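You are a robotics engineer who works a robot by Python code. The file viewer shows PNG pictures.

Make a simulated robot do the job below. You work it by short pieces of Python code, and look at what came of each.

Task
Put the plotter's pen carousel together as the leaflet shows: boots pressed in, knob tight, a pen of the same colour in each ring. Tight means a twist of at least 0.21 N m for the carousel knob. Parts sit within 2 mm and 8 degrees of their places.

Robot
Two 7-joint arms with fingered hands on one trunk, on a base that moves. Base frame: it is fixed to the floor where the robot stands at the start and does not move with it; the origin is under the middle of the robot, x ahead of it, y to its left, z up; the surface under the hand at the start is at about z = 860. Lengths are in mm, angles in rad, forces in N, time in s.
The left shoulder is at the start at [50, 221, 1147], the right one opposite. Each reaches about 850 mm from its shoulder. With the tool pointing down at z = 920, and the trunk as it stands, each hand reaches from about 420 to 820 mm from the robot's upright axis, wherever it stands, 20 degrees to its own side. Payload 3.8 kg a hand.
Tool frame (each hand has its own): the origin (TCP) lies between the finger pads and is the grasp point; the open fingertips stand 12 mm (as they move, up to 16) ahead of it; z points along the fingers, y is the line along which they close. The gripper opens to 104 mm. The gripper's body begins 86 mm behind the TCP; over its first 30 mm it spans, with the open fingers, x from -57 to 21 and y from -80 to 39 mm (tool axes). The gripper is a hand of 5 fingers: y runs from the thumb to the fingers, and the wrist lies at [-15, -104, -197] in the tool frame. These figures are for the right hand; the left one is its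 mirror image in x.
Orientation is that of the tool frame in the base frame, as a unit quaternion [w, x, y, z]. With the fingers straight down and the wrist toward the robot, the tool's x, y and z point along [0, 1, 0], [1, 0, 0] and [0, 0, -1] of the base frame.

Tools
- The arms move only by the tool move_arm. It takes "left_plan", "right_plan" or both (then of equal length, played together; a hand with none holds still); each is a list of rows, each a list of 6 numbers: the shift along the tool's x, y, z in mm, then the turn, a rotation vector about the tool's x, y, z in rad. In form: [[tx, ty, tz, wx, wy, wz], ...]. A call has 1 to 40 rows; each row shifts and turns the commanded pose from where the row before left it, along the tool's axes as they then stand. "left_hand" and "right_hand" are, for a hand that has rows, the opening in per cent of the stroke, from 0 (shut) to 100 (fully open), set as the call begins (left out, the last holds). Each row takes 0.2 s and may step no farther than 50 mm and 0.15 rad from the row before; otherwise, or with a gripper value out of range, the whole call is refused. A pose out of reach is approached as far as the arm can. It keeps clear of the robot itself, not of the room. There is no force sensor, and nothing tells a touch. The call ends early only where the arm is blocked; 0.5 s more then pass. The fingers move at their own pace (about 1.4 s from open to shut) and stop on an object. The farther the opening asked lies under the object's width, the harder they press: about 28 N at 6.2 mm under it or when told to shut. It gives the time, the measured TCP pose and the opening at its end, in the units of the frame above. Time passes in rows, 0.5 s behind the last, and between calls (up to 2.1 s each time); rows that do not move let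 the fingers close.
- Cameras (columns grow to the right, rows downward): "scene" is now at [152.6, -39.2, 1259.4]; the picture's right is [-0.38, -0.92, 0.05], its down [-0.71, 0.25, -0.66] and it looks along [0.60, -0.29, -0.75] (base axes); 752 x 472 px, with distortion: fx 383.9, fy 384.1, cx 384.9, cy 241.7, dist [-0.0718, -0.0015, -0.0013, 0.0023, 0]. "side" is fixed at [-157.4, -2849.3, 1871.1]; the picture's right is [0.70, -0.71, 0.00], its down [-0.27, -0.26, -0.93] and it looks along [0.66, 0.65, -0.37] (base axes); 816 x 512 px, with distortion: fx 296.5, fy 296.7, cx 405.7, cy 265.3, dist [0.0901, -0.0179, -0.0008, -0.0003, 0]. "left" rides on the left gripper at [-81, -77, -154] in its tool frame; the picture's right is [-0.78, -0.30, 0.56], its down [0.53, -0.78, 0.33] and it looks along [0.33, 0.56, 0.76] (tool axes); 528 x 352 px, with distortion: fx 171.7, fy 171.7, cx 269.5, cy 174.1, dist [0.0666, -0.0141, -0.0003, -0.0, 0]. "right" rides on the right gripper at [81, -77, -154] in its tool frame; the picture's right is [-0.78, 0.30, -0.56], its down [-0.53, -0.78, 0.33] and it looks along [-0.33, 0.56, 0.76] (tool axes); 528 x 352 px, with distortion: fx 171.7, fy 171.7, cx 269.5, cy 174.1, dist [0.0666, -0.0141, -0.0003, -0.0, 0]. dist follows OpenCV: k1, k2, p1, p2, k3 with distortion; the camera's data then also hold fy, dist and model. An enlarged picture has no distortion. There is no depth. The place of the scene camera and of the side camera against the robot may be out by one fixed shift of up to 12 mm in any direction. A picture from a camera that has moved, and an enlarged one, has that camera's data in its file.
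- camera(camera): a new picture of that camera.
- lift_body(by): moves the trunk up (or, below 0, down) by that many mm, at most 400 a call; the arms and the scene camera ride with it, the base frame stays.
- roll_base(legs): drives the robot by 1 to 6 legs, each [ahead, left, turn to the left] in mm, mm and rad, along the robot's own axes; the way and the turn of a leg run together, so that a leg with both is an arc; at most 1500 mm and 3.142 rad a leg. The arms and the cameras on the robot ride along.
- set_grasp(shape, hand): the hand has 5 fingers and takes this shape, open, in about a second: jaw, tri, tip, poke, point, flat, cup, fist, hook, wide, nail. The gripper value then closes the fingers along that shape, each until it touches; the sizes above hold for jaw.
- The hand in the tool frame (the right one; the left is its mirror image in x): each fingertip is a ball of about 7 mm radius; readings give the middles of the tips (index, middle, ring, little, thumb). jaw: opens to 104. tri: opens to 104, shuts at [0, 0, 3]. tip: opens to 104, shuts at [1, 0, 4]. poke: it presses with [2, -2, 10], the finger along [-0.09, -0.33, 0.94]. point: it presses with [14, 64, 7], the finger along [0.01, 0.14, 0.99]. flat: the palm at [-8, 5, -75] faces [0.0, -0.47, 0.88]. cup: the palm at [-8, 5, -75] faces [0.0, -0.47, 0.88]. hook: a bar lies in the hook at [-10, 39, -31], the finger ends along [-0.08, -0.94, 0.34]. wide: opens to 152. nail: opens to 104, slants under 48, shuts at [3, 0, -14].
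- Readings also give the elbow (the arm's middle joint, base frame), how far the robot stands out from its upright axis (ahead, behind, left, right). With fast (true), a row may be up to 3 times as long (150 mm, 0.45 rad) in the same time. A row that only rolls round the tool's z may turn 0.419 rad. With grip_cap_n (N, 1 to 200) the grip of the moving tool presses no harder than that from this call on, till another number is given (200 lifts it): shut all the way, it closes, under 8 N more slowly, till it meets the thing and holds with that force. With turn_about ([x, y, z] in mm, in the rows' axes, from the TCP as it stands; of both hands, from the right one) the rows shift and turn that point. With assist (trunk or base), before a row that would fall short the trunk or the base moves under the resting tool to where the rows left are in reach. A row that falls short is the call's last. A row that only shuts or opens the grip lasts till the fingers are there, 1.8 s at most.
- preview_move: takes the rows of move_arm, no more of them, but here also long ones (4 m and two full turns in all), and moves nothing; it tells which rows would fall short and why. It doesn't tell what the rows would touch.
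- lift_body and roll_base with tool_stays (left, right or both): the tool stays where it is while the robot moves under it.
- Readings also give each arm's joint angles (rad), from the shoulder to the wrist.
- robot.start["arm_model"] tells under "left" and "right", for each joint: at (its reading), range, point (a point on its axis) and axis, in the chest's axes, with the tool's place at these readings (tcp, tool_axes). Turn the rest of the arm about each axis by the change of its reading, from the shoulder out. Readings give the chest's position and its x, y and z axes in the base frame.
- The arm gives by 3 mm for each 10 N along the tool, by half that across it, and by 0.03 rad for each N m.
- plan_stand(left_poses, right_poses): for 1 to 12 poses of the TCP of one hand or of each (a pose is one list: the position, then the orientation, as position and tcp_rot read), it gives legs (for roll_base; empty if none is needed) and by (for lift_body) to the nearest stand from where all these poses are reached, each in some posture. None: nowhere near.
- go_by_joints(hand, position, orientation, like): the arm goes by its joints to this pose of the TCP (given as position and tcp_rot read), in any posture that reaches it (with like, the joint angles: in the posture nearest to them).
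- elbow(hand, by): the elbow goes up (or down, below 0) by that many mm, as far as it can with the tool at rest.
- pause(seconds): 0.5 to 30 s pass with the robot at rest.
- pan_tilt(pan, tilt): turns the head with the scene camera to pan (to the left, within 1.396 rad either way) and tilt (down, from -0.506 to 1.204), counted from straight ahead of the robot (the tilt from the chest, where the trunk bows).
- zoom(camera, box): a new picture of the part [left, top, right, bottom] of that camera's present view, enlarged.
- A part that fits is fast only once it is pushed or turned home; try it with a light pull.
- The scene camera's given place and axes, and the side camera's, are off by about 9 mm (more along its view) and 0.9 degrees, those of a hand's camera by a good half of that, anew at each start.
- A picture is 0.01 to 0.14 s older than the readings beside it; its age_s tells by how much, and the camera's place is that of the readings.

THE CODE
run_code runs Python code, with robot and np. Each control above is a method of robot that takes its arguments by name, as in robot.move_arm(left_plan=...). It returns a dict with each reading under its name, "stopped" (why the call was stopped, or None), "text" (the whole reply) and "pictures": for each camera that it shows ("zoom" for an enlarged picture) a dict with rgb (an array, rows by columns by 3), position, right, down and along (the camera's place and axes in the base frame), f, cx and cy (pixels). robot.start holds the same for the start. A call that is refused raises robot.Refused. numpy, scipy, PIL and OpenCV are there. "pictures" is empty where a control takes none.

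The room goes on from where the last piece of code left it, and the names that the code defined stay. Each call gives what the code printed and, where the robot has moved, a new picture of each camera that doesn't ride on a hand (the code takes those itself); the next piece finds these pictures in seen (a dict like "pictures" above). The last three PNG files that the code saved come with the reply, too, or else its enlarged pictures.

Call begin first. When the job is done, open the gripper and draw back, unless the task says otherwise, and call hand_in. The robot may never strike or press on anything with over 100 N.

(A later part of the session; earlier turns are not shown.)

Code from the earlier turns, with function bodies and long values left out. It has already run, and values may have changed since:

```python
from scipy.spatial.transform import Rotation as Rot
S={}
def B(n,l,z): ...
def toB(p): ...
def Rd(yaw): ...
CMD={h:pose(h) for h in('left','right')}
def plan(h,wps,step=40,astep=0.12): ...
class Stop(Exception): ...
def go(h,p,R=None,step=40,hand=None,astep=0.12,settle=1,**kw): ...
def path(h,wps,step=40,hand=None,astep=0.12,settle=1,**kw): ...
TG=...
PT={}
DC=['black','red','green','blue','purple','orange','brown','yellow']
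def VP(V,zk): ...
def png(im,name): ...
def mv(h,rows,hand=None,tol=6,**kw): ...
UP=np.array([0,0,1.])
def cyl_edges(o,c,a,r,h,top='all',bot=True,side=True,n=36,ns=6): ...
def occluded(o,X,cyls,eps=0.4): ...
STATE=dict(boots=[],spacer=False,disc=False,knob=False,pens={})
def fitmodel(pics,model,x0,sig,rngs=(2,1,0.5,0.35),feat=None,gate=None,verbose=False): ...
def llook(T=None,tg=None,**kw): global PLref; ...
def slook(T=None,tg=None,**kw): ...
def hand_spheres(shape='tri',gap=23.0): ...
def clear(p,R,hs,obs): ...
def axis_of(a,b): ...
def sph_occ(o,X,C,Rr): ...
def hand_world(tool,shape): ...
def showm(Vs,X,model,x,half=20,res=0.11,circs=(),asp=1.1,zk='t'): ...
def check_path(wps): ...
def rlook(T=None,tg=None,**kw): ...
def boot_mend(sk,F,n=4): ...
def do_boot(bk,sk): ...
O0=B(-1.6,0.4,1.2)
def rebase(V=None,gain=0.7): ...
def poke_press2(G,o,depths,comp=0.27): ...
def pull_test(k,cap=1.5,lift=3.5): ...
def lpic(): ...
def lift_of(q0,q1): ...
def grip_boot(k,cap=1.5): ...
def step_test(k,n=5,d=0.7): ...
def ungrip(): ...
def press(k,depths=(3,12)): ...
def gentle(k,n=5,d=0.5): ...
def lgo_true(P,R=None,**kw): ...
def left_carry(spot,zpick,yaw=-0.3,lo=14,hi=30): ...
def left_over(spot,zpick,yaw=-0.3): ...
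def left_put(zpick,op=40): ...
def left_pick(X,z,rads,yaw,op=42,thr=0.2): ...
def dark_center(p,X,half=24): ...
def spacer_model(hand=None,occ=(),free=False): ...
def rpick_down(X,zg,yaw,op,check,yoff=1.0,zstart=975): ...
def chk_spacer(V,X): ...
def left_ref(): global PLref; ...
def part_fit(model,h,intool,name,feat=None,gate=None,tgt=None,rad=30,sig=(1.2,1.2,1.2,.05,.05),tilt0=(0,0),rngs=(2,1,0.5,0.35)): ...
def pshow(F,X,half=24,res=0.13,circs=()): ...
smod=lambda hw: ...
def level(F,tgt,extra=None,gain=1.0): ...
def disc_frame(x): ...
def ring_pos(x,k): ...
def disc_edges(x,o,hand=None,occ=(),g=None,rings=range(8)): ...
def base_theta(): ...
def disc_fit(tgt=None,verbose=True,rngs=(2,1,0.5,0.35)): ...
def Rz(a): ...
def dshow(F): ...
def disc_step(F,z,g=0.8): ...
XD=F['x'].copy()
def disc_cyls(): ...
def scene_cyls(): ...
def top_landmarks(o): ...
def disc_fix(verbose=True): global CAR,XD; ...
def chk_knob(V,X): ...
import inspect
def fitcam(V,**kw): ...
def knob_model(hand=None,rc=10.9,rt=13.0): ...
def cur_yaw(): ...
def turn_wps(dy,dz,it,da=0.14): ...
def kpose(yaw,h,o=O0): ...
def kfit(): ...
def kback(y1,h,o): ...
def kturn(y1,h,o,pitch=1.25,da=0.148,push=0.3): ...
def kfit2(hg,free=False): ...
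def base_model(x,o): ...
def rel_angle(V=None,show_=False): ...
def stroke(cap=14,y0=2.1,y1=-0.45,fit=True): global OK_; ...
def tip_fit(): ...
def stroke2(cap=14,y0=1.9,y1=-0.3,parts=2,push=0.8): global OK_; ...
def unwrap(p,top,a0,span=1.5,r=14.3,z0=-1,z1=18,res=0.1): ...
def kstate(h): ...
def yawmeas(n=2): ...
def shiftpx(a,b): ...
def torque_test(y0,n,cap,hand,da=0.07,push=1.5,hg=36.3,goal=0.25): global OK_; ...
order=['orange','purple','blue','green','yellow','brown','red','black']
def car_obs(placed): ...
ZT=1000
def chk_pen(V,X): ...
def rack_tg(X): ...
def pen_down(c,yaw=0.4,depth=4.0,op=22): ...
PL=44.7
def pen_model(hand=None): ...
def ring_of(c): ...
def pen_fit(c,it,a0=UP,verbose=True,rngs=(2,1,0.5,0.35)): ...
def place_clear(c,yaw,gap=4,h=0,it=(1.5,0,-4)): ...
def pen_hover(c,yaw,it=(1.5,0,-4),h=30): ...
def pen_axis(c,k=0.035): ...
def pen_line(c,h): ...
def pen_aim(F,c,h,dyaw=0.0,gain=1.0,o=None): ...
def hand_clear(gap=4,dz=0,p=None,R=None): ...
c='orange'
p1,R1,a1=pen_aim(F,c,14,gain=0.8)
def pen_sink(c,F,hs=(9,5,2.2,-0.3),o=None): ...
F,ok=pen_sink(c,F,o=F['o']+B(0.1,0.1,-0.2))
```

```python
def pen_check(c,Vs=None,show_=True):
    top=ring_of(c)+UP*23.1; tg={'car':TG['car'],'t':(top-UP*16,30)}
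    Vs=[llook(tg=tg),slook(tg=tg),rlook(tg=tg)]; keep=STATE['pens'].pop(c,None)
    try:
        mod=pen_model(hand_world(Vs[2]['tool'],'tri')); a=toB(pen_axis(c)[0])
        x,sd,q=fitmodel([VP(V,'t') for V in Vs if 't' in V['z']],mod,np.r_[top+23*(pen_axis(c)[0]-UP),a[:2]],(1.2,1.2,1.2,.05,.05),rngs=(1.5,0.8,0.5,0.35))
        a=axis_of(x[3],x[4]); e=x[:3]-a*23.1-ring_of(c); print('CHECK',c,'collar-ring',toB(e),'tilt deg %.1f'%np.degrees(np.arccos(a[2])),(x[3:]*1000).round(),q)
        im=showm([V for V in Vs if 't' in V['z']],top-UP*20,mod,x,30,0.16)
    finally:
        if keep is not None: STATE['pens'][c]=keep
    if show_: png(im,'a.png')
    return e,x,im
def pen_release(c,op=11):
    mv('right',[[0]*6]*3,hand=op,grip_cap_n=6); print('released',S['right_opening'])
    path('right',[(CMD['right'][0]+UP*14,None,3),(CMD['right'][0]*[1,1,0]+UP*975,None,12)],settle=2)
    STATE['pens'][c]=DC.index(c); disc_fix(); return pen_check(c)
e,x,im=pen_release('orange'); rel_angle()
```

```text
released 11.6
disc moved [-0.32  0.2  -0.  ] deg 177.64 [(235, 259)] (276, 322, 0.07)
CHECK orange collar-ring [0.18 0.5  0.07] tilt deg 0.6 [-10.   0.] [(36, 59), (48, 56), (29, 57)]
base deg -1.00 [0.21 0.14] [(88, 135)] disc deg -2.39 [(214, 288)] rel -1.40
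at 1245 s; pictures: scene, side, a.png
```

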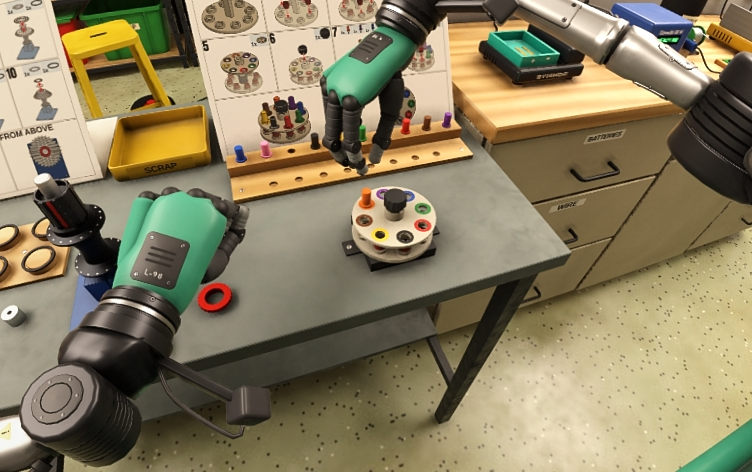

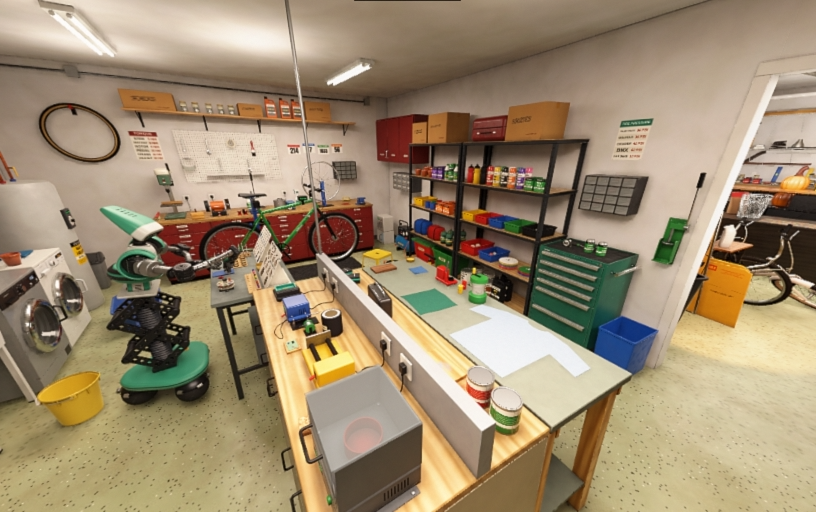

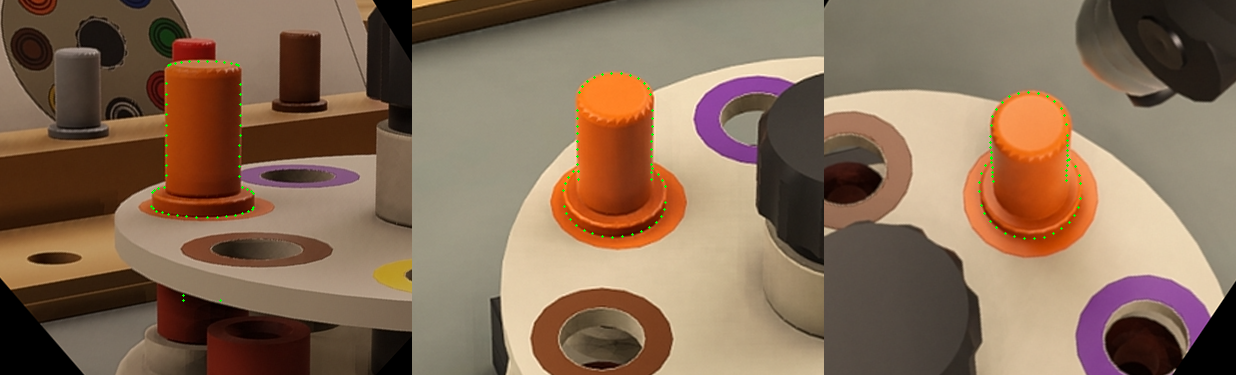

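```python
def pen_axis(c,k=0.018):
    r=ring_of(c)-XD[:3]; t=np.cross(UP,r/np.linalg.norm(r)); a=UP-k*t; return a/np.linalg.norm(a),t
def pen_line(c,h):
    a,t=pen_axis(c); return ring_of(c)+0.25*t+a*h
src=inspect.getsource(pen_down).replace("G=X-UP*depth-R[:,1]*0.8;","G=X-UP*depth-R[:,1]*0.9+R[:,0]*0.4;"); exec(src)
def pen_take(c,cap=6):
    mv('right',[[0]*6]*4,hand=0,grip_cap_n=cap); print('opening',S['right_opening'],S['right_fingertips'][:2],S['right_fingertips'][4])
    STATE['rack'].remove(c)
    path('right',[(CMD['right'][0]+UP*12,None,3),(CMD['right'][0]+UP*28,None,6)],settle=1); print('opening',S['right_opening'],S['right_fingertips'][:2],S['right_fingertips'][4])
    X=PT['p_'+c]+UP*28; tg=rack_tg(X); tg['t']=(X-UP*20,32); V=rlook(tg=tg); p,R=V['tool']
    mod=pen_model(hand_world((p,R),'tri')); best=None
    for dx in (0,2,-2):
        x,sd,q=fitmodel([VP(V,'t')],mod,np.r_[p+R@np.array([dx,1,-4]),0,0],(1.5,1.5,.5,.05,.05))
        if best is None or q[0][0]>best[1][0][0]: best=(x,q)
    x,q=best; it=R.T@(x[:3]-p); print('held',it,(x[3:]*1000).round(),q)
    im=showm([V],X-UP*16,mod,x,26,0.14); return it,axis_of(x[3],x[4]),im
rebase()
V,G=pen_down('purple'); it,a0,im=pen_take('purple'); png(im,'a.png')
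```

```text
rebase [ 1.18  0.05 -0.26] (263, 313, 0.07)
42 (166, 346, 0.21) pen [-0.08  0.06  0.  ] (37, 49) off [-2.96 -0.46 -1.14]
26 (167, 345, 0.2) pen [-0.03  0.11  0.  ] (39, 49) off [-3.42 -0.27 -1.77]
17 (135, 186, 0.11) pen [-0.04  0.08  0.  ] (36, 47) off [-2.99  0.39 -1.31]
at pen [0.83 0.04 0.98] (147, 190, 0.1) pen [ 0.02 -0.01 -0.  ] (34, 45)
at pen [0.33 0.46 0.48]
opening 4.3 [[10.2, 5.9, 4.0], [-9.3, 9.7, 3.5]] [0.6, -11.4, 2.4]
opening 3.8 [[10.2, 5.9, 4.0], [-8.6, 10.1, 3.0]] [0.6, -10.6, 2.6]
held [-1.28  0.76 -4.07] [-2. 20.] [(22, 28)]
at 1256 s; pictures: scene, side, a.png
```

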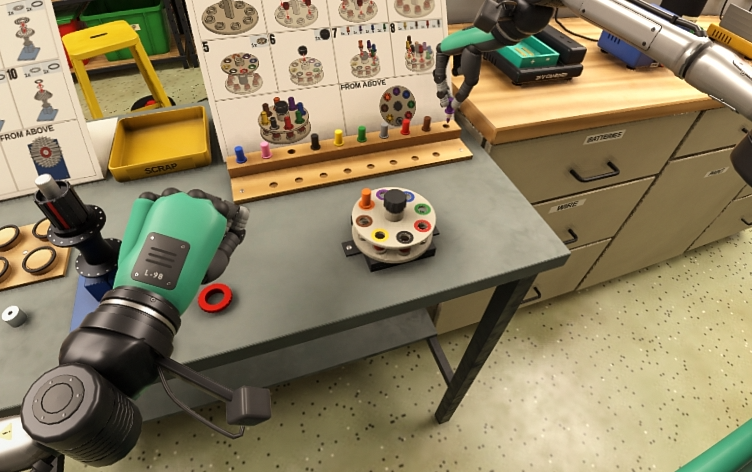

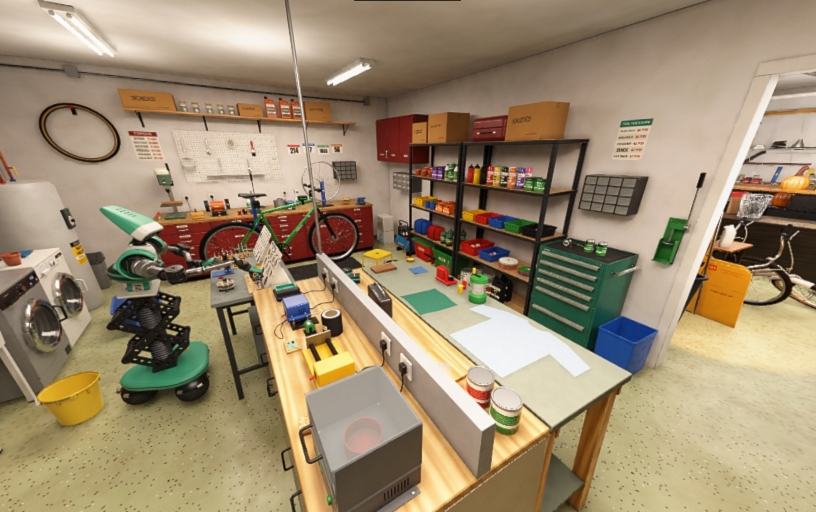

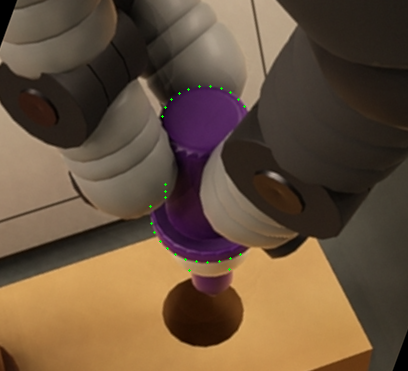

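```python
def choose_yaw(c,it,h=0,gap=11,rng=(-0.6,2.42)):
    r=[(min(place_clear(c,y,4,h,it),place_clear(c,y,gap,h,it)),round(float(y),2)) for y in np.arange(rng[0],rng[1],0.05)]
    pk=[r[i] for i in range(len(r)) if r[i][0][0]>=r[max(i-1,0)][0][0] and r[i][0][0]>=r[min(i+1,len(r)-1)][0][0]]
    pk.sort(key=lambda a:-a[0][0]); print(c,[(y,k) for k,y in pk[:4]]); return pk[0][1]
def pen_align(c,yaw,it,a0=UP):
    at=CMD['right'][1].T@a0; pen_hover(c,yaw,it); F=pen_fit(c,it,CMD['right'][1]@at)
    if F['s']<0.4: png(pshow(F,F['x'][:3]-UP*26,half=32,res=0.16),'a.png'); raise Stop('bad fit')
    p1,R1,a1=pen_aim(F,c,25); print('clear at seat',hand_clear(4,-25,p1,R1),hand_clear(11,-25,p1,R1))
    go('right',p1,R1,step=3,astep=0.1,settle=2); F=pen_fit(c,F['it'],a1); o1=F['o']
    if F['s']<0.4 or np.linalg.norm((F['axr']-ring_of(c))[:2])>2.5: png(pshow(F,F['x'][:3]-UP*26,half=32,res=0.16),'a.png'); raise Stop('bad fit')
    p1,R1,a1=pen_aim(F,c,14,gain=0.5); o1=pen_line(c,14)-p1; go('right',p1,R1,step=3,settle=2); F=pen_fit(c,F['it'],a1); F['o']=0.65*F['o']+0.35*o1
    png(pshow(F,F['x'][:3]-UP*26,half=32,res=0.16),'a.png'); return F
c='purple'; yaw=choose_yaw(c,it); F=pen_align(c,yaw,it,a0)
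```

```text
purple [(0.75, (3.0, 'knob:t2.1')), (1.75, (-0.2, 'orange:m2.0')), (-0.6, (-0.9, 'knob:t2.1')), (1.35, (-3.1, 'orange:i2.3'))]
disc moved [ 0.02 -0.02  0.  ] deg 177.63 [(241, 259)] (182, 216, 0.08)
opening 3.8
purple camq [(298, 522), (268, 330), (275, 323)] collar-ring [ 0.72 -0.78 27.99] axis@ring [ 0.87 -1.89] tilt [-6. 39.] sd [0.11 0.1 ] [(34, 58), (37, 42), (21, 29)] in tool [-1.57  1.42 -3.27] true-cmd [-1.67  0.27 -0.02]
clear at seat (4.2, 'orange:i2.6') (3.7, 'knob:t2.3')
purple camq [(286, 522), (264, 322), (270, 316)] collar-ring [ 0.22 -0.71 25.87] axis@ring [ 0.2  -0.21] tilt [  1. -20.] sd [0.11 0.1 ] [(39, 58), (38, 43), (21, 30)] in tool [-1.67  1.45 -3.22] true-cmd [-1.49 -0.15  0.9 ]
purple camq [(285, 514), (257, 306), (251, 297)] collar-ring [ 0.59  0.84 13.26] axis@ring [0.63 1.08] tilt [ -3. -18.] sd [0.11 0.11] [(32, 52), (30, 33), (21, 27)] in tool [-1.61  1.53 -3.21] true-cmd [-0.98  0.61  0.16]
at 1263 s; pictures: scene, side, a.png
```

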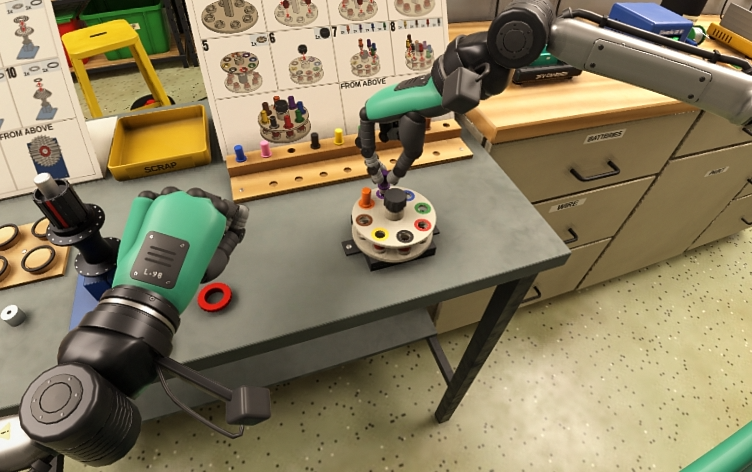

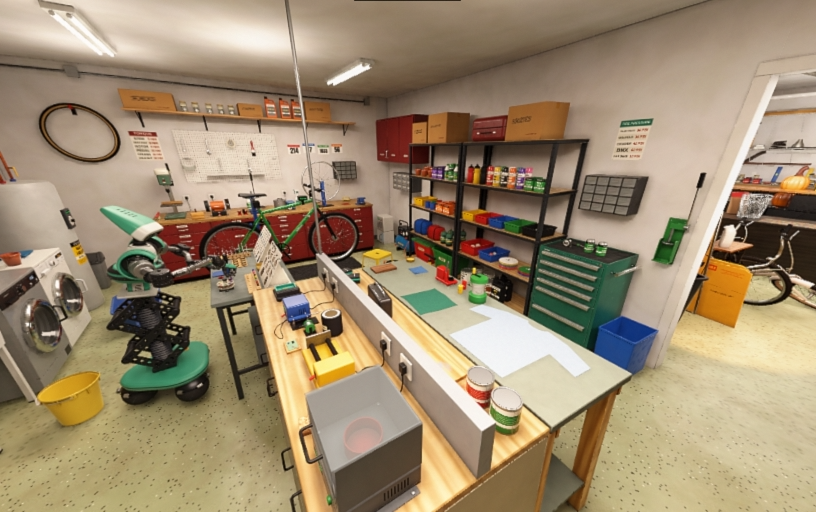

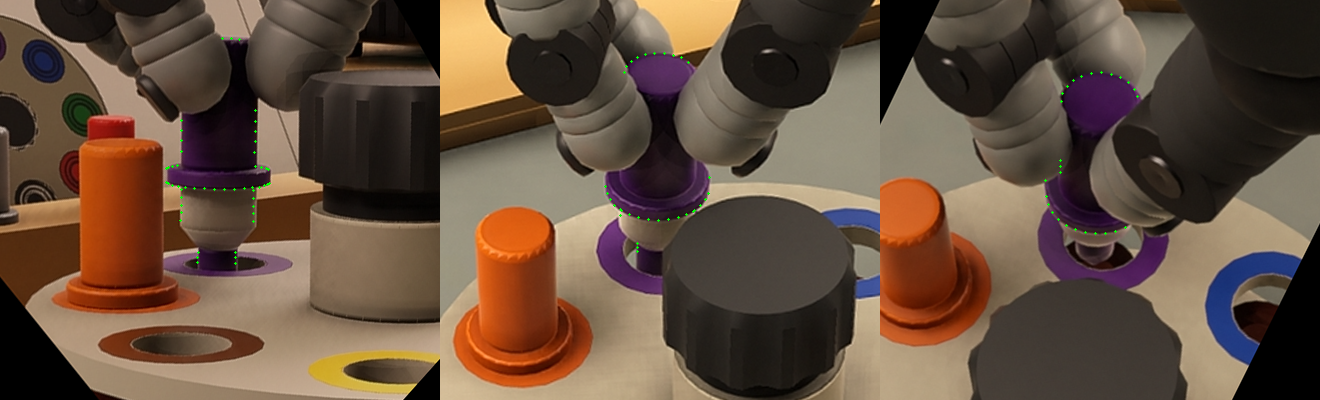

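```python
F,ok=pen_sink(c,F,hs=(9.5,5,1.2)); print(ok,S['right_opening']); png(pshow(F,F['x'][:3]-UP*22,half=30,res=0.16),'b.png')
if ok: e,x,im=pen_release(c)
```

```text
purple camq [(278, 505), (260, 302), (248, 299)] collar-ring [ 0.29 -0.14  9.79] axis@ring [0.36 0.03] tilt [ -7. -17.] sd [0.11 0.11] [(27, 46), (20, 22), (22, 27)] in tool [-1.61  1.55 -3.25] true-cmd [-1.01  0.13  0.67]
purple camq [(273, 486), (256, 299), (240, 299)] collar-ring [0.33 0.11 5.64] axis@ring [0.39 0.07] tilt [-11.   5.] sd [0.11 0.1 ] [(31, 45), (16, 21), (24, 28)] in tool [-1.47  1.62 -3.28] true-cmd [-0.9   0.56  1.1 ]
purple camq [(275, 467), (239, 293), (239, 297)] collar-ring [ 0.43 -0.36  2.35] axis@ring [ 0.48 -0.36] tilt [-21.   2.] sd [0.11 0.12] [(30, 40), (11, 18), (15, 28)] in tool [-1.65  1.2  -3.33] true-cmd [-0.86  0.36  1.58]
True 4.3
released 10.7
disc moved [ 0.03 -0.02  0.  ] deg 177.65 [(234, 252)] (216, 264, 0.08)
CHECK purple collar-ring [ 0.46 -0.18  0.09] tilt deg 2.7 [-36.  30.] [(40, 56), (27, 41), (33, 56)]
at 1271 s; pictures: scene, side, b.png, a.png
```

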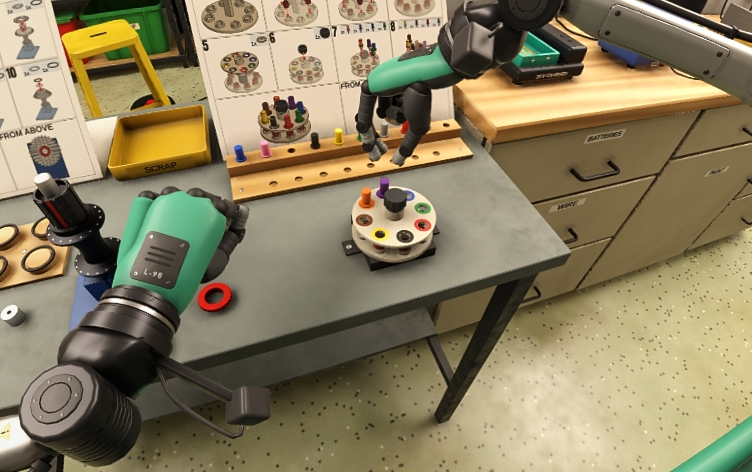

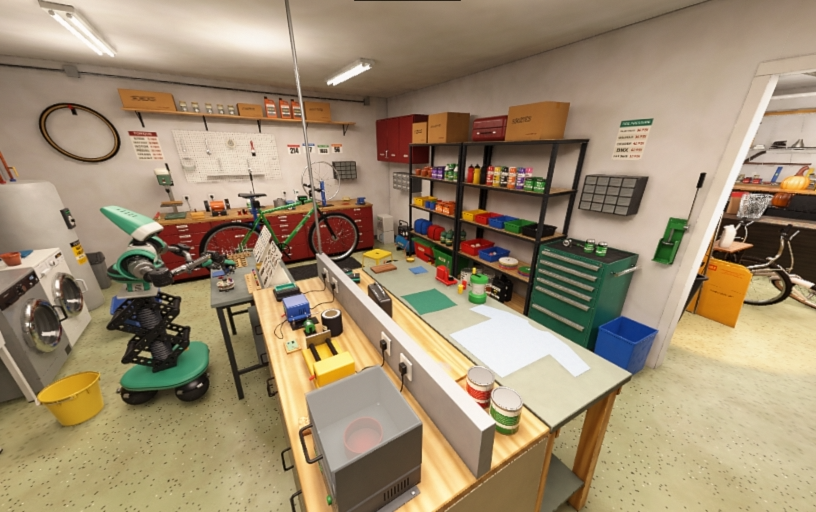

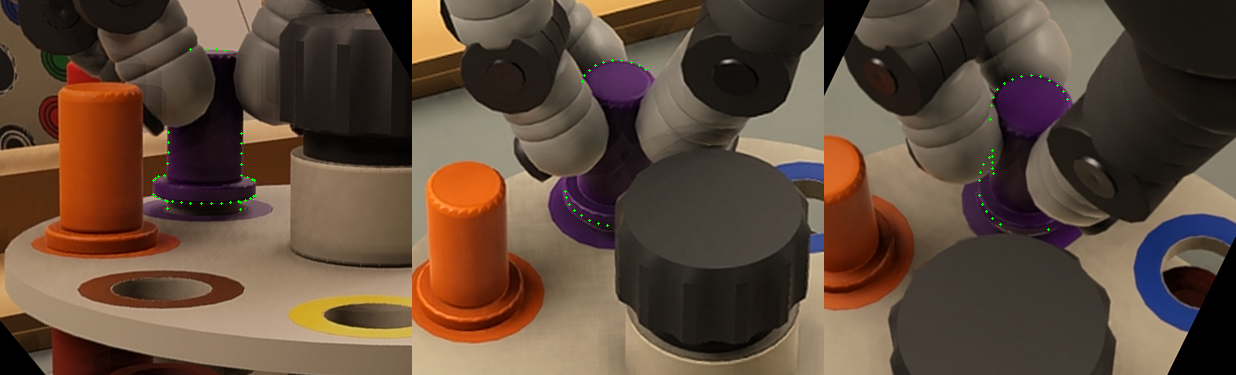

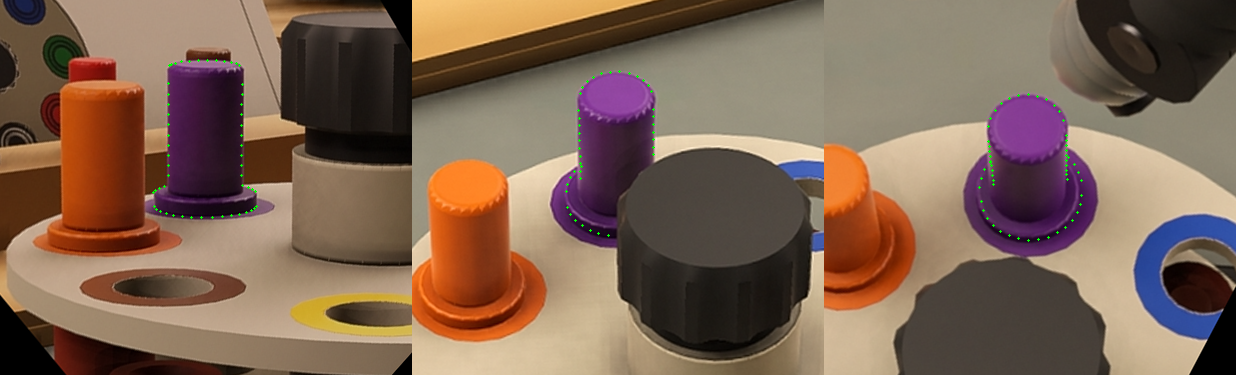

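```python
rebase(); c='blue'
V,G=pen_down(c); it,a0,im=pen_take(c); png(im,'b.png'); yaw=choose_yaw(c,it)
```

```text
rebase [ 0.42 -0.75 -0.09] (325, 384, 0.07)
42 (106, 145, 0.11) pen [ 0.13 -0.04  0.  ] (33, 49) off [-0.61  1.32  1.69]
26 (91, 128, 0.09) pen [-0.01  0.01  0.  ] (33, 49) off [-0.14  1.72  1.52]
17 (106, 182, 0.16) pen [ 0.01  0.03 -0.  ] (35, 49) off [-1.66  1.64  1.7 ]
at pen [-0.41  0.4   0.81] (91, 140, 0.12) pen [-0.08  0.02  0.  ] (30, 47)
opening 4.0 [[9.1, 8.5, 3.4], [-8.7, 10.1, 3.6]] [0.5, -8.7, 3.1]
opening 3.6 [[7.6, 7.0, 4.3], [-8.7, 10.1, 3.6]] [-0.6, -9.8, 3.0]
held [-1.42  1.57 -4.19] [30.  8.] [(24, 30)]
blue [(0.0, (2.8, 'purple:i2.4')), (0.95, (0.1, 'purple:m2.0')), (2.1, (-5.3, 'knob:m1.7')), (1.55, (-6.2, 'purple:m2.3'))]
at 1281 s; pictures: scene, side, b.png
```

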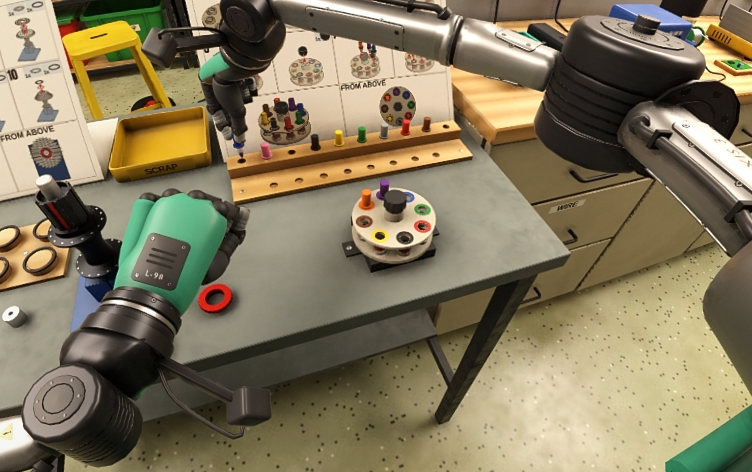

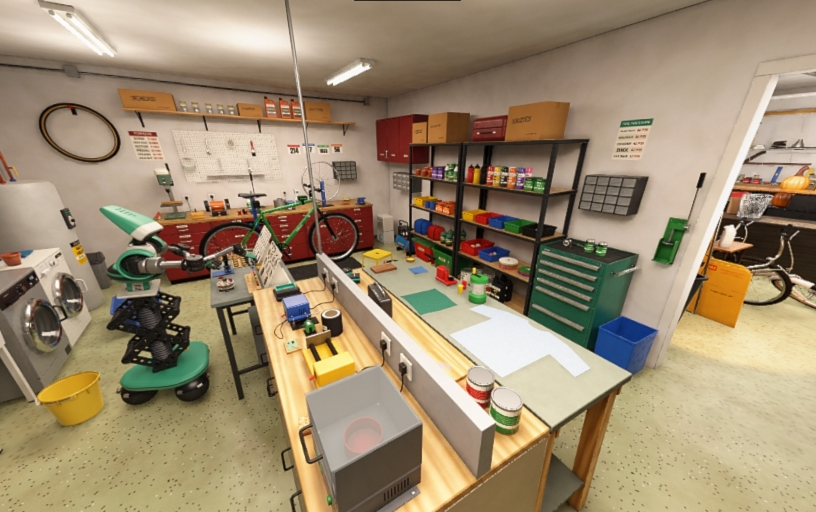

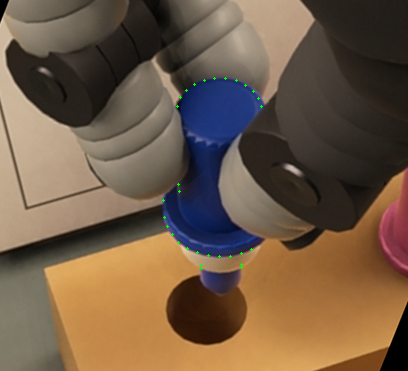

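```python
F=pen_align(c,yaw,it,a0)
```

```text
disc moved [-0.16  0.06 -0.  ] deg 177.67 [(235, 252)] (181, 227, 0.09)
opening 3.6
blue camq [(278, 547), (260, 337), (289, 360)] collar-ring [ 0.03  0.05 30.04] axis@ring [-1.19  0.48] tilt [ 40. -14.] sd [0.11 0.11] [(18, 23), (30, 48), (23, 30)] in tool [-1.64  1.87 -4.07] true-cmd [-1.12  0.43  1.36]
clear at seat (3.2, 'purple:i2.4') (3.2, 'purple:i2.4')
blue camq [(301, 547), (266, 337), (282, 351)] collar-ring [-0.6   0.22 24.28] axis@ring [-0.65  0.59] tilt [  2. -15.] sd [0.11 0.13] [(9, 12), (38, 44), (24, 31)] in tool [-1.8   2.46 -3.51] true-cmd [-1.84  0.89  1.2 ]
blue camq [(293, 547), (259, 334), (268, 337)] collar-ring [ 0.41 -0.41 13.5 ] axis@ring [ 0.45 -0.45] tilt [-3.  3.] sd [0.12 0.16] [(3, 6), (29, 34), (23, 28)] in tool [-1.75  2.43 -3.29] true-cmd [-1.36  0.83  0.92]
at 1288 s; pictures: scene, side, a.png
```

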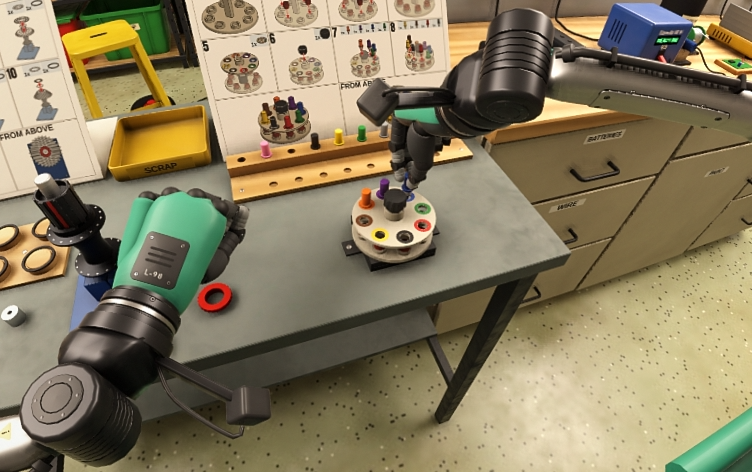

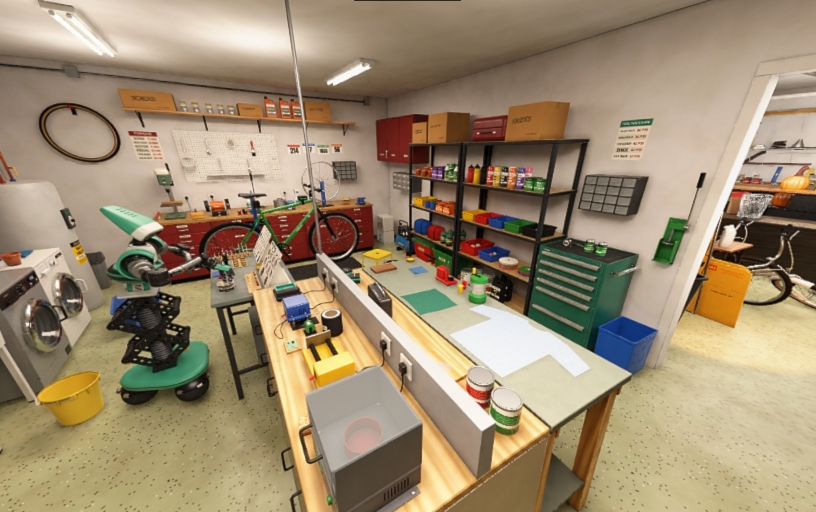

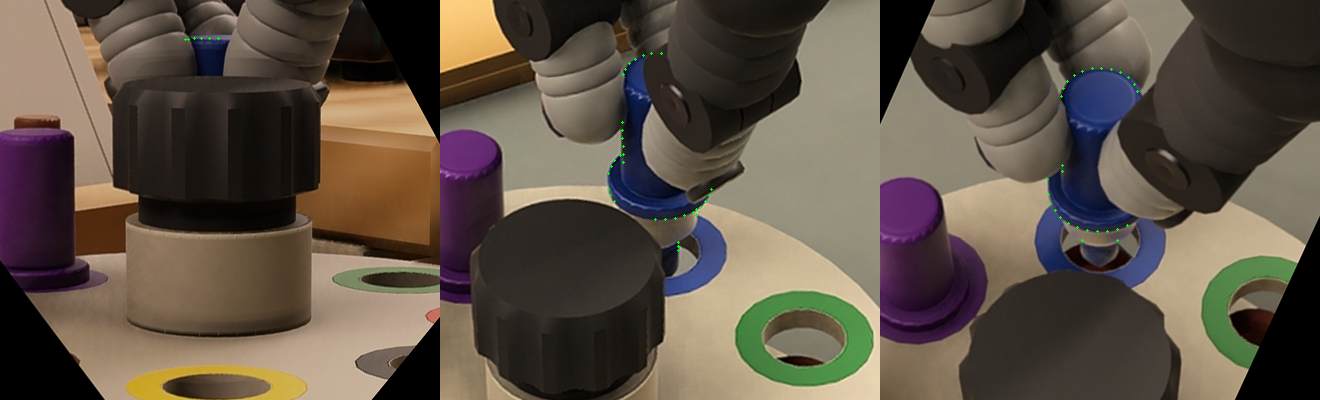

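```python
F,ok=pen_sink(c,F,hs=(9.5,5,1.5)); print(ok,S['right_opening']); png(pshow(F,F['x'][:3]-UP*22,half=30,res=0.16),'b.png')
if ok: e,x,im=pen_release(c)
```

```text
blue camq [(300, 547), (253, 330), (262, 335)] collar-ring [0.7  0.53 9.83] axis@ring [0.8 0.5] tilt [-10.   3.] sd [0.12 0.17] [(3, 6), (21, 26), (18, 26)] in tool [-1.81  2.5  -3.1 ] true-cmd [-1.09  1.49  1.6 ]
blue camq [(308, 547), (246, 321), (254, 326)] collar-ring [-0.43  0.53  5.47] axis@ring [-0.3   0.66] tilt [-24. -24.] sd [0.23 0.26] [(0, 0), (15, 21), (18, 21)] in tool [-2.09  1.93 -3.72] true-cmd [-1.73  1.27  1.28]
blue camq [(291, 547), (242, 317), (247, 317)] collar-ring [-0.38  0.69  1.58] axis@ring [-0.39  0.75] tilt [  4. -36.] sd [0.25 0.27] [(0, 0), (14, 17), (16, 20)] in tool [-2.05  1.86 -3.9 ] true-cmd [-1.01  1.1   0.71]
True 3.7
released 10.2
disc moved [ 0.08  0.01 -0.  ] deg 177.74 [(224, 244)] (175, 229, 0.09)
CHECK blue collar-ring [ 0.04  0.42 -0.09] tilt deg 0.6 [  5. -10.] [(0, 0), (36, 40), (34, 57)]
at 1296 s; pictures: scene, side, b.png, a.png
```

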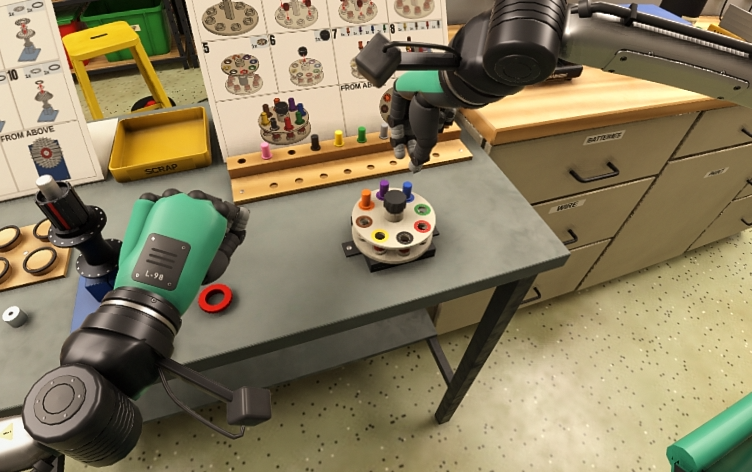

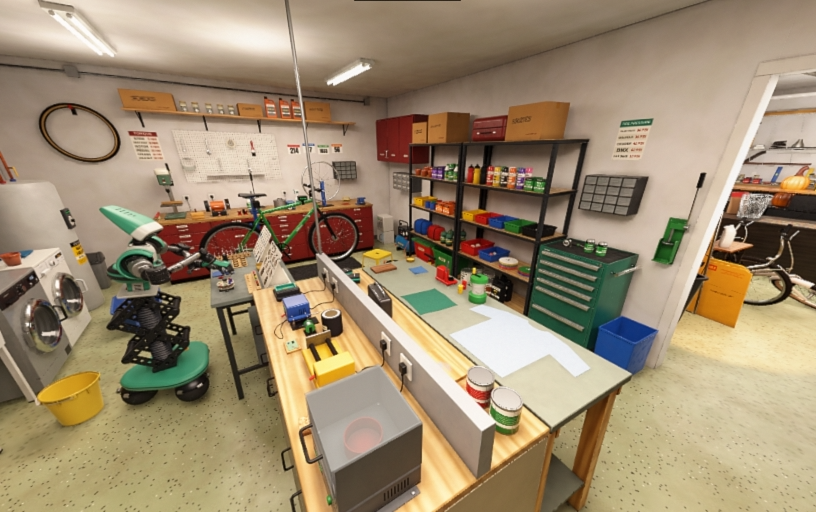

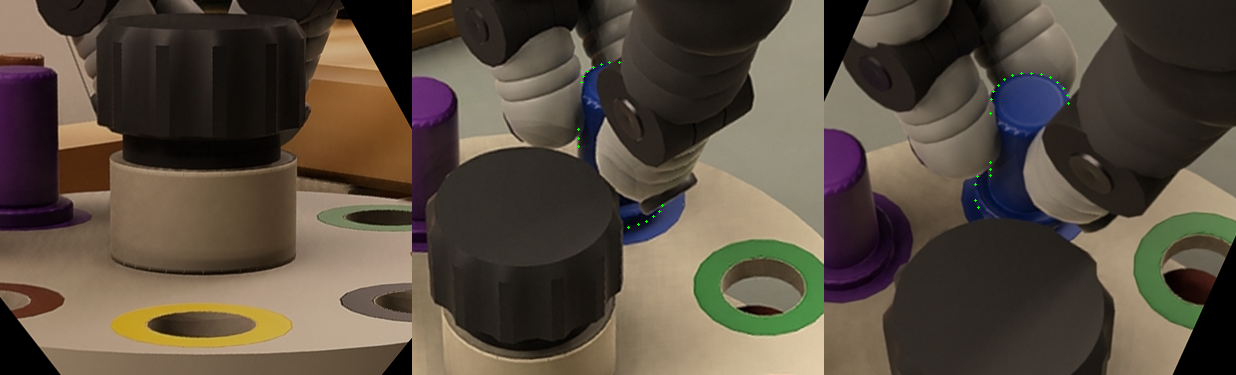

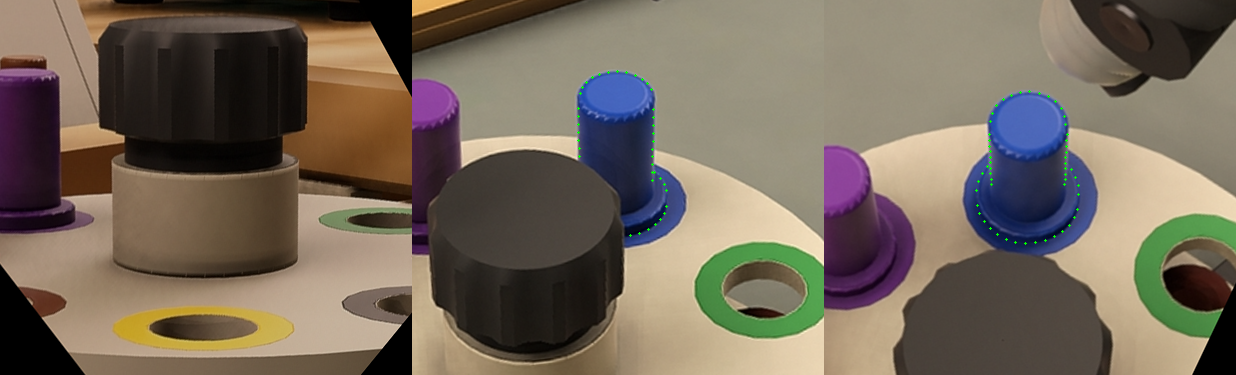

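```python
keep=dict(STATE['pens'])
for cc in order[3:]:
    choose_yaw(cc,(-1,1.5,-3.3),h=4,gap=10,rng=(-0.75,2.5)); STATE['pens'][cc]=DC.index(cc)
STATE['pens']=keep
Hh=ring_of('green')+UP*24
for y in (-0.6,-0.7,-0.8):
    print(y,robot.preview_move(right_plan=plan('right',[(Hh+UP*60,Rd(y)),(Hh,Rd(y))],4000,3))['text'].split('\n')[0])
rebase(); c='green'
V,G=pen_down(c,depth=3.3); it,a0,im=pen_take(c); png(im,'b.png')
```

```text
green [(-0.75, (3.8, 'blue:i2.7')), (0.15, (3.6, 'blue:m2.1')), (-0.3, (0.8, 'blue:i2.6')), (2.45, (0.6, 'knob:m2.0'))]
yellow [(1.1, (14.4, 'knob:t2.4')), (2.45, (-5.0, 'knob:t2.4')), (-0.75, (-8.7, 'knob:m2.0')), (-0.65, (-9.5, 'knob:m2.0'))]
brown [(2.3, (3.3, 'orange:t2.7')), (0.85, (3.2, 'yellow:t2.7')), (-0.6, (2.9, 'knob:m2.0')), (0.3, (0.2, 'yellow:t2.7'))]
red [(2.0, (7.6, 'knob:m2.6')), (-0.65, (3.4, 'green:i2.4')), (0.5, (-3.3, 'knob:i2.0')), (0.2, (-5.0, 'knob:i2.0'))]
black [(2.4, (3.0, 'red:t2.7')), (0.95, (2.6, 'knob:m2.0')), (1.9, (0.2, 'red:t2.7')), (1.45, (-2.0, 'yellow:m2.3'))]
-0.6 every row is in reach
-0.7 every row is in reach
-0.8 every row is in reach
rebase [0.81 0.7  0.76] (324, 406, 0.08)
42 (186, 254, 0.09) pen [ 0.09 -0.06 -0.  ] (36, 49) off [-1.75  0.35  1.26]
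26 (179, 236, 0.1) pen [ 0.08 -0.09  0.  ] (35, 49) off [-2.23  1.53 -0.32]
17 (180, 236, 0.1) pen [ 0.11 -0.11 -0.  ] (37, 49) off [-2.87  0.94 -0.02]
at pen [ 0.31 -0.1   0.22] (163, 220, 0.11) pen [ 0.08 -0.05 -0.  ] (32, 45)
opening 3.1 [[10.0, 8.8, 3.6], [-9.1, 7.5, 3.9]] [0.4, -9.5, 3.8]
opening 3.1 [[9.2, 9.0, 4.3], [-9.1, 7.5, 3.9]] [0.4, -9.5, 3.8]
held [ 0.69  1.58 -4.16] [24. 26.] [(25, 32)]
at 1305 s; pictures: scene, side, b.png
```

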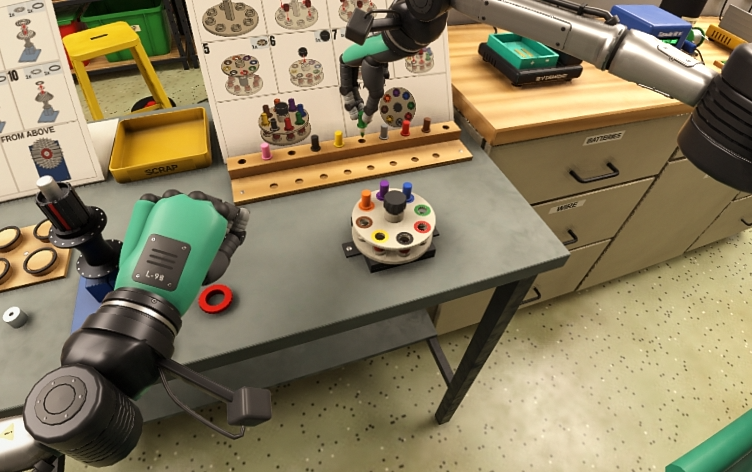

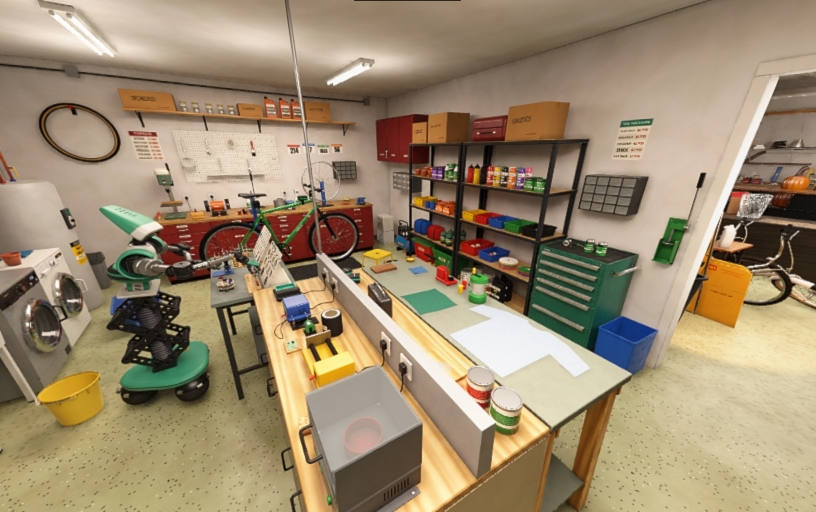

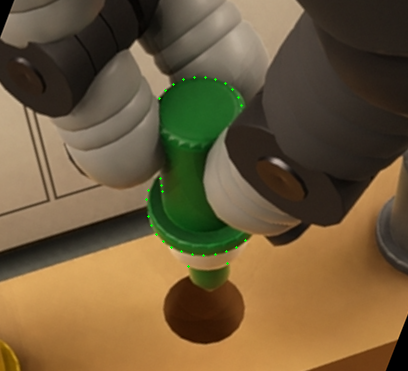

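```python
exec(inspect.getsource(pen_align).replace("print('clear at seat',hand_clear(4,-25,p1,R1),hand_clear(11,-25,p1,R1))","print('clear at 4',hand_clear(4,-21,p1,R1),hand_clear(10,-21,p1,R1))"))
yaw=choose_yaw(c,it,h=4,gap=10,rng=(-0.4,1.0)); F=pen_align(c,yaw,it,a0)
```

```text
green [(0.2, (3.3, 'blue:i2.3')), (-0.4, (1.7, 'blue:i2.4')), (-0.2, (1.0, 'blue:i2.4'))]
disc moved [ 0.16 -0.03 -0.  ] deg 177.76 [(226, 244)] (170, 221, 0.09)
opening 1.2
green camq [(275, 497), (264, 360), (266, 347)] collar-ring [ 0.38 -0.6  28.75] axis@ring [ 0.   -0.75] tilt [13.  5.] sd [0.09 0.12] [(43, 62), (42, 47), (24, 31)] in tool [ 0.16  1.69 -3.3 ] true-cmd [-0.99  0.42  0.81]
clear at 4 (5.3, 'blue:m2.0') (4.5, 'blue:m2.1')
green camq [(259, 497), (258, 356), (261, 339)] collar-ring [-0.45  0.58 25.62] axis@ring [-0.09  0.74] tilt [-14.  -6.] sd [0.08 0.1 ] [(46, 63), (39, 49), (27, 33)] in tool [-0.06  1.83 -3.18] true-cmd [-1.31  1.    1.57]
green camq [(256, 497), (247, 332), (244, 327)] collar-ring [-0.44 -0.57 13.28] axis@ring [-0.46 -0.41] tilt [  2. -12.] sd [0.1  0.14] [(32, 57), (32, 45), (23, 30)] in tool [-0.18  2.12 -3.13] true-cmd [-1.65  0.3   0.9 ]
at 1312 s; pictures: scene, side, a.png
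```

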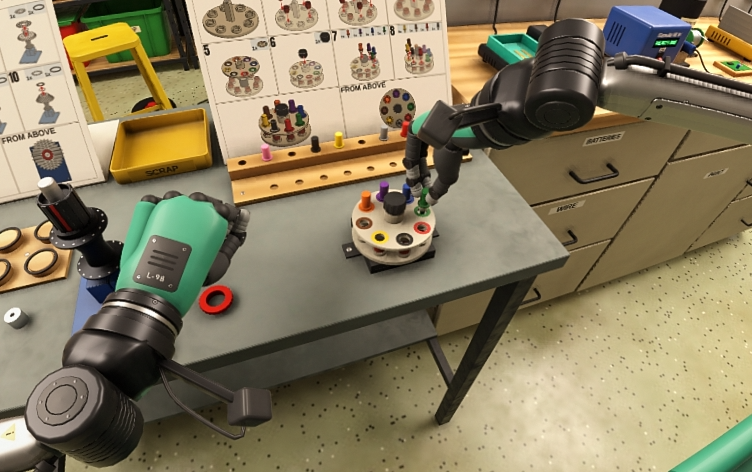

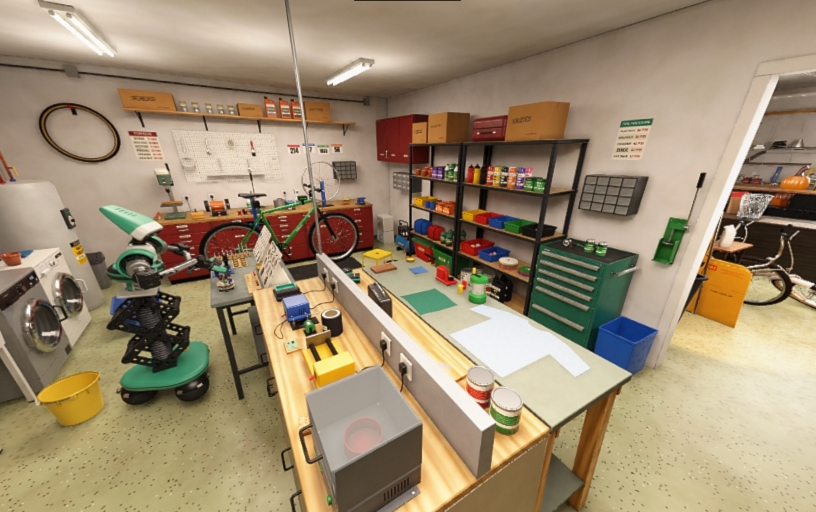

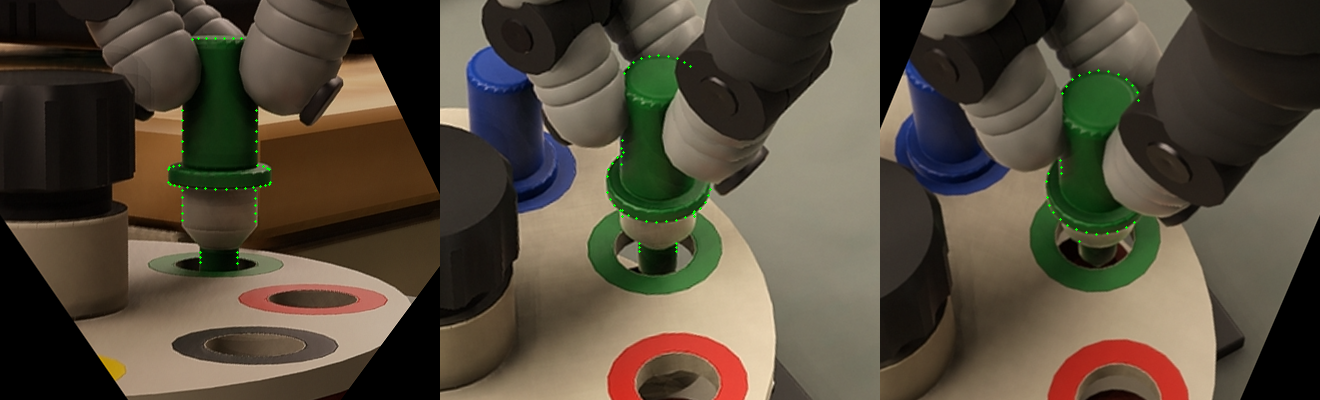

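```python
F,ok=pen_sink(c,F,hs=(9.5,5.5,2.8)); print(ok,S['right_opening']); png(pshow(F,F['x'][:3]-UP*22,half=30,res=0.16),'b.png')
if ok: e,x,im=pen_release(c,10)
```

```text
green camq [(262, 497), (236, 321), (236, 316)] collar-ring [0.59 0.51 9.42] axis@ring [0.64 0.51] tilt [-5.  0.] sd [0.1  0.15] [(28, 51), (30, 37), (22, 29)] in tool [ 0.02  2.04 -3.25] true-cmd [-1.01  1.11  0.96]
green camq [(274, 497), (228, 312), (237, 311)] collar-ring [-0.31  0.19  5.34] axis@ring [-0.24 -0.06] tilt [-13.  47.] sd [0.09 0.14] [(35, 48), (29, 34), (21, 28)] in tool [ 0.51  1.75 -3.27] true-cmd [-1.6   1.67  0.8 ]
green camq [(265, 497), (228, 302), (223, 300)] collar-ring [-0.6   0.86  2.36] axis@ring [-0.63  0.81] tilt [13. 20.] sd [0.1  0.17] [(35, 44), (27, 33), (18, 29)] in tool [ 0.72  1.63 -3.6 ] true-cmd [-1.18  1.51  0.22]
True 1.2
released 9.7
disc moved [-0.01 -0.01 -0.  ] deg 177.74 [(223, 235)] (169, 220, 0.09)
CHECK green collar-ring [-0.04  0.23 -0.01] tilt deg 0.5 [ 3. -8.] [(37, 56), (48, 56), (36, 57)]
at 1319 s; pictures: scene, side, b.png, a.png
```

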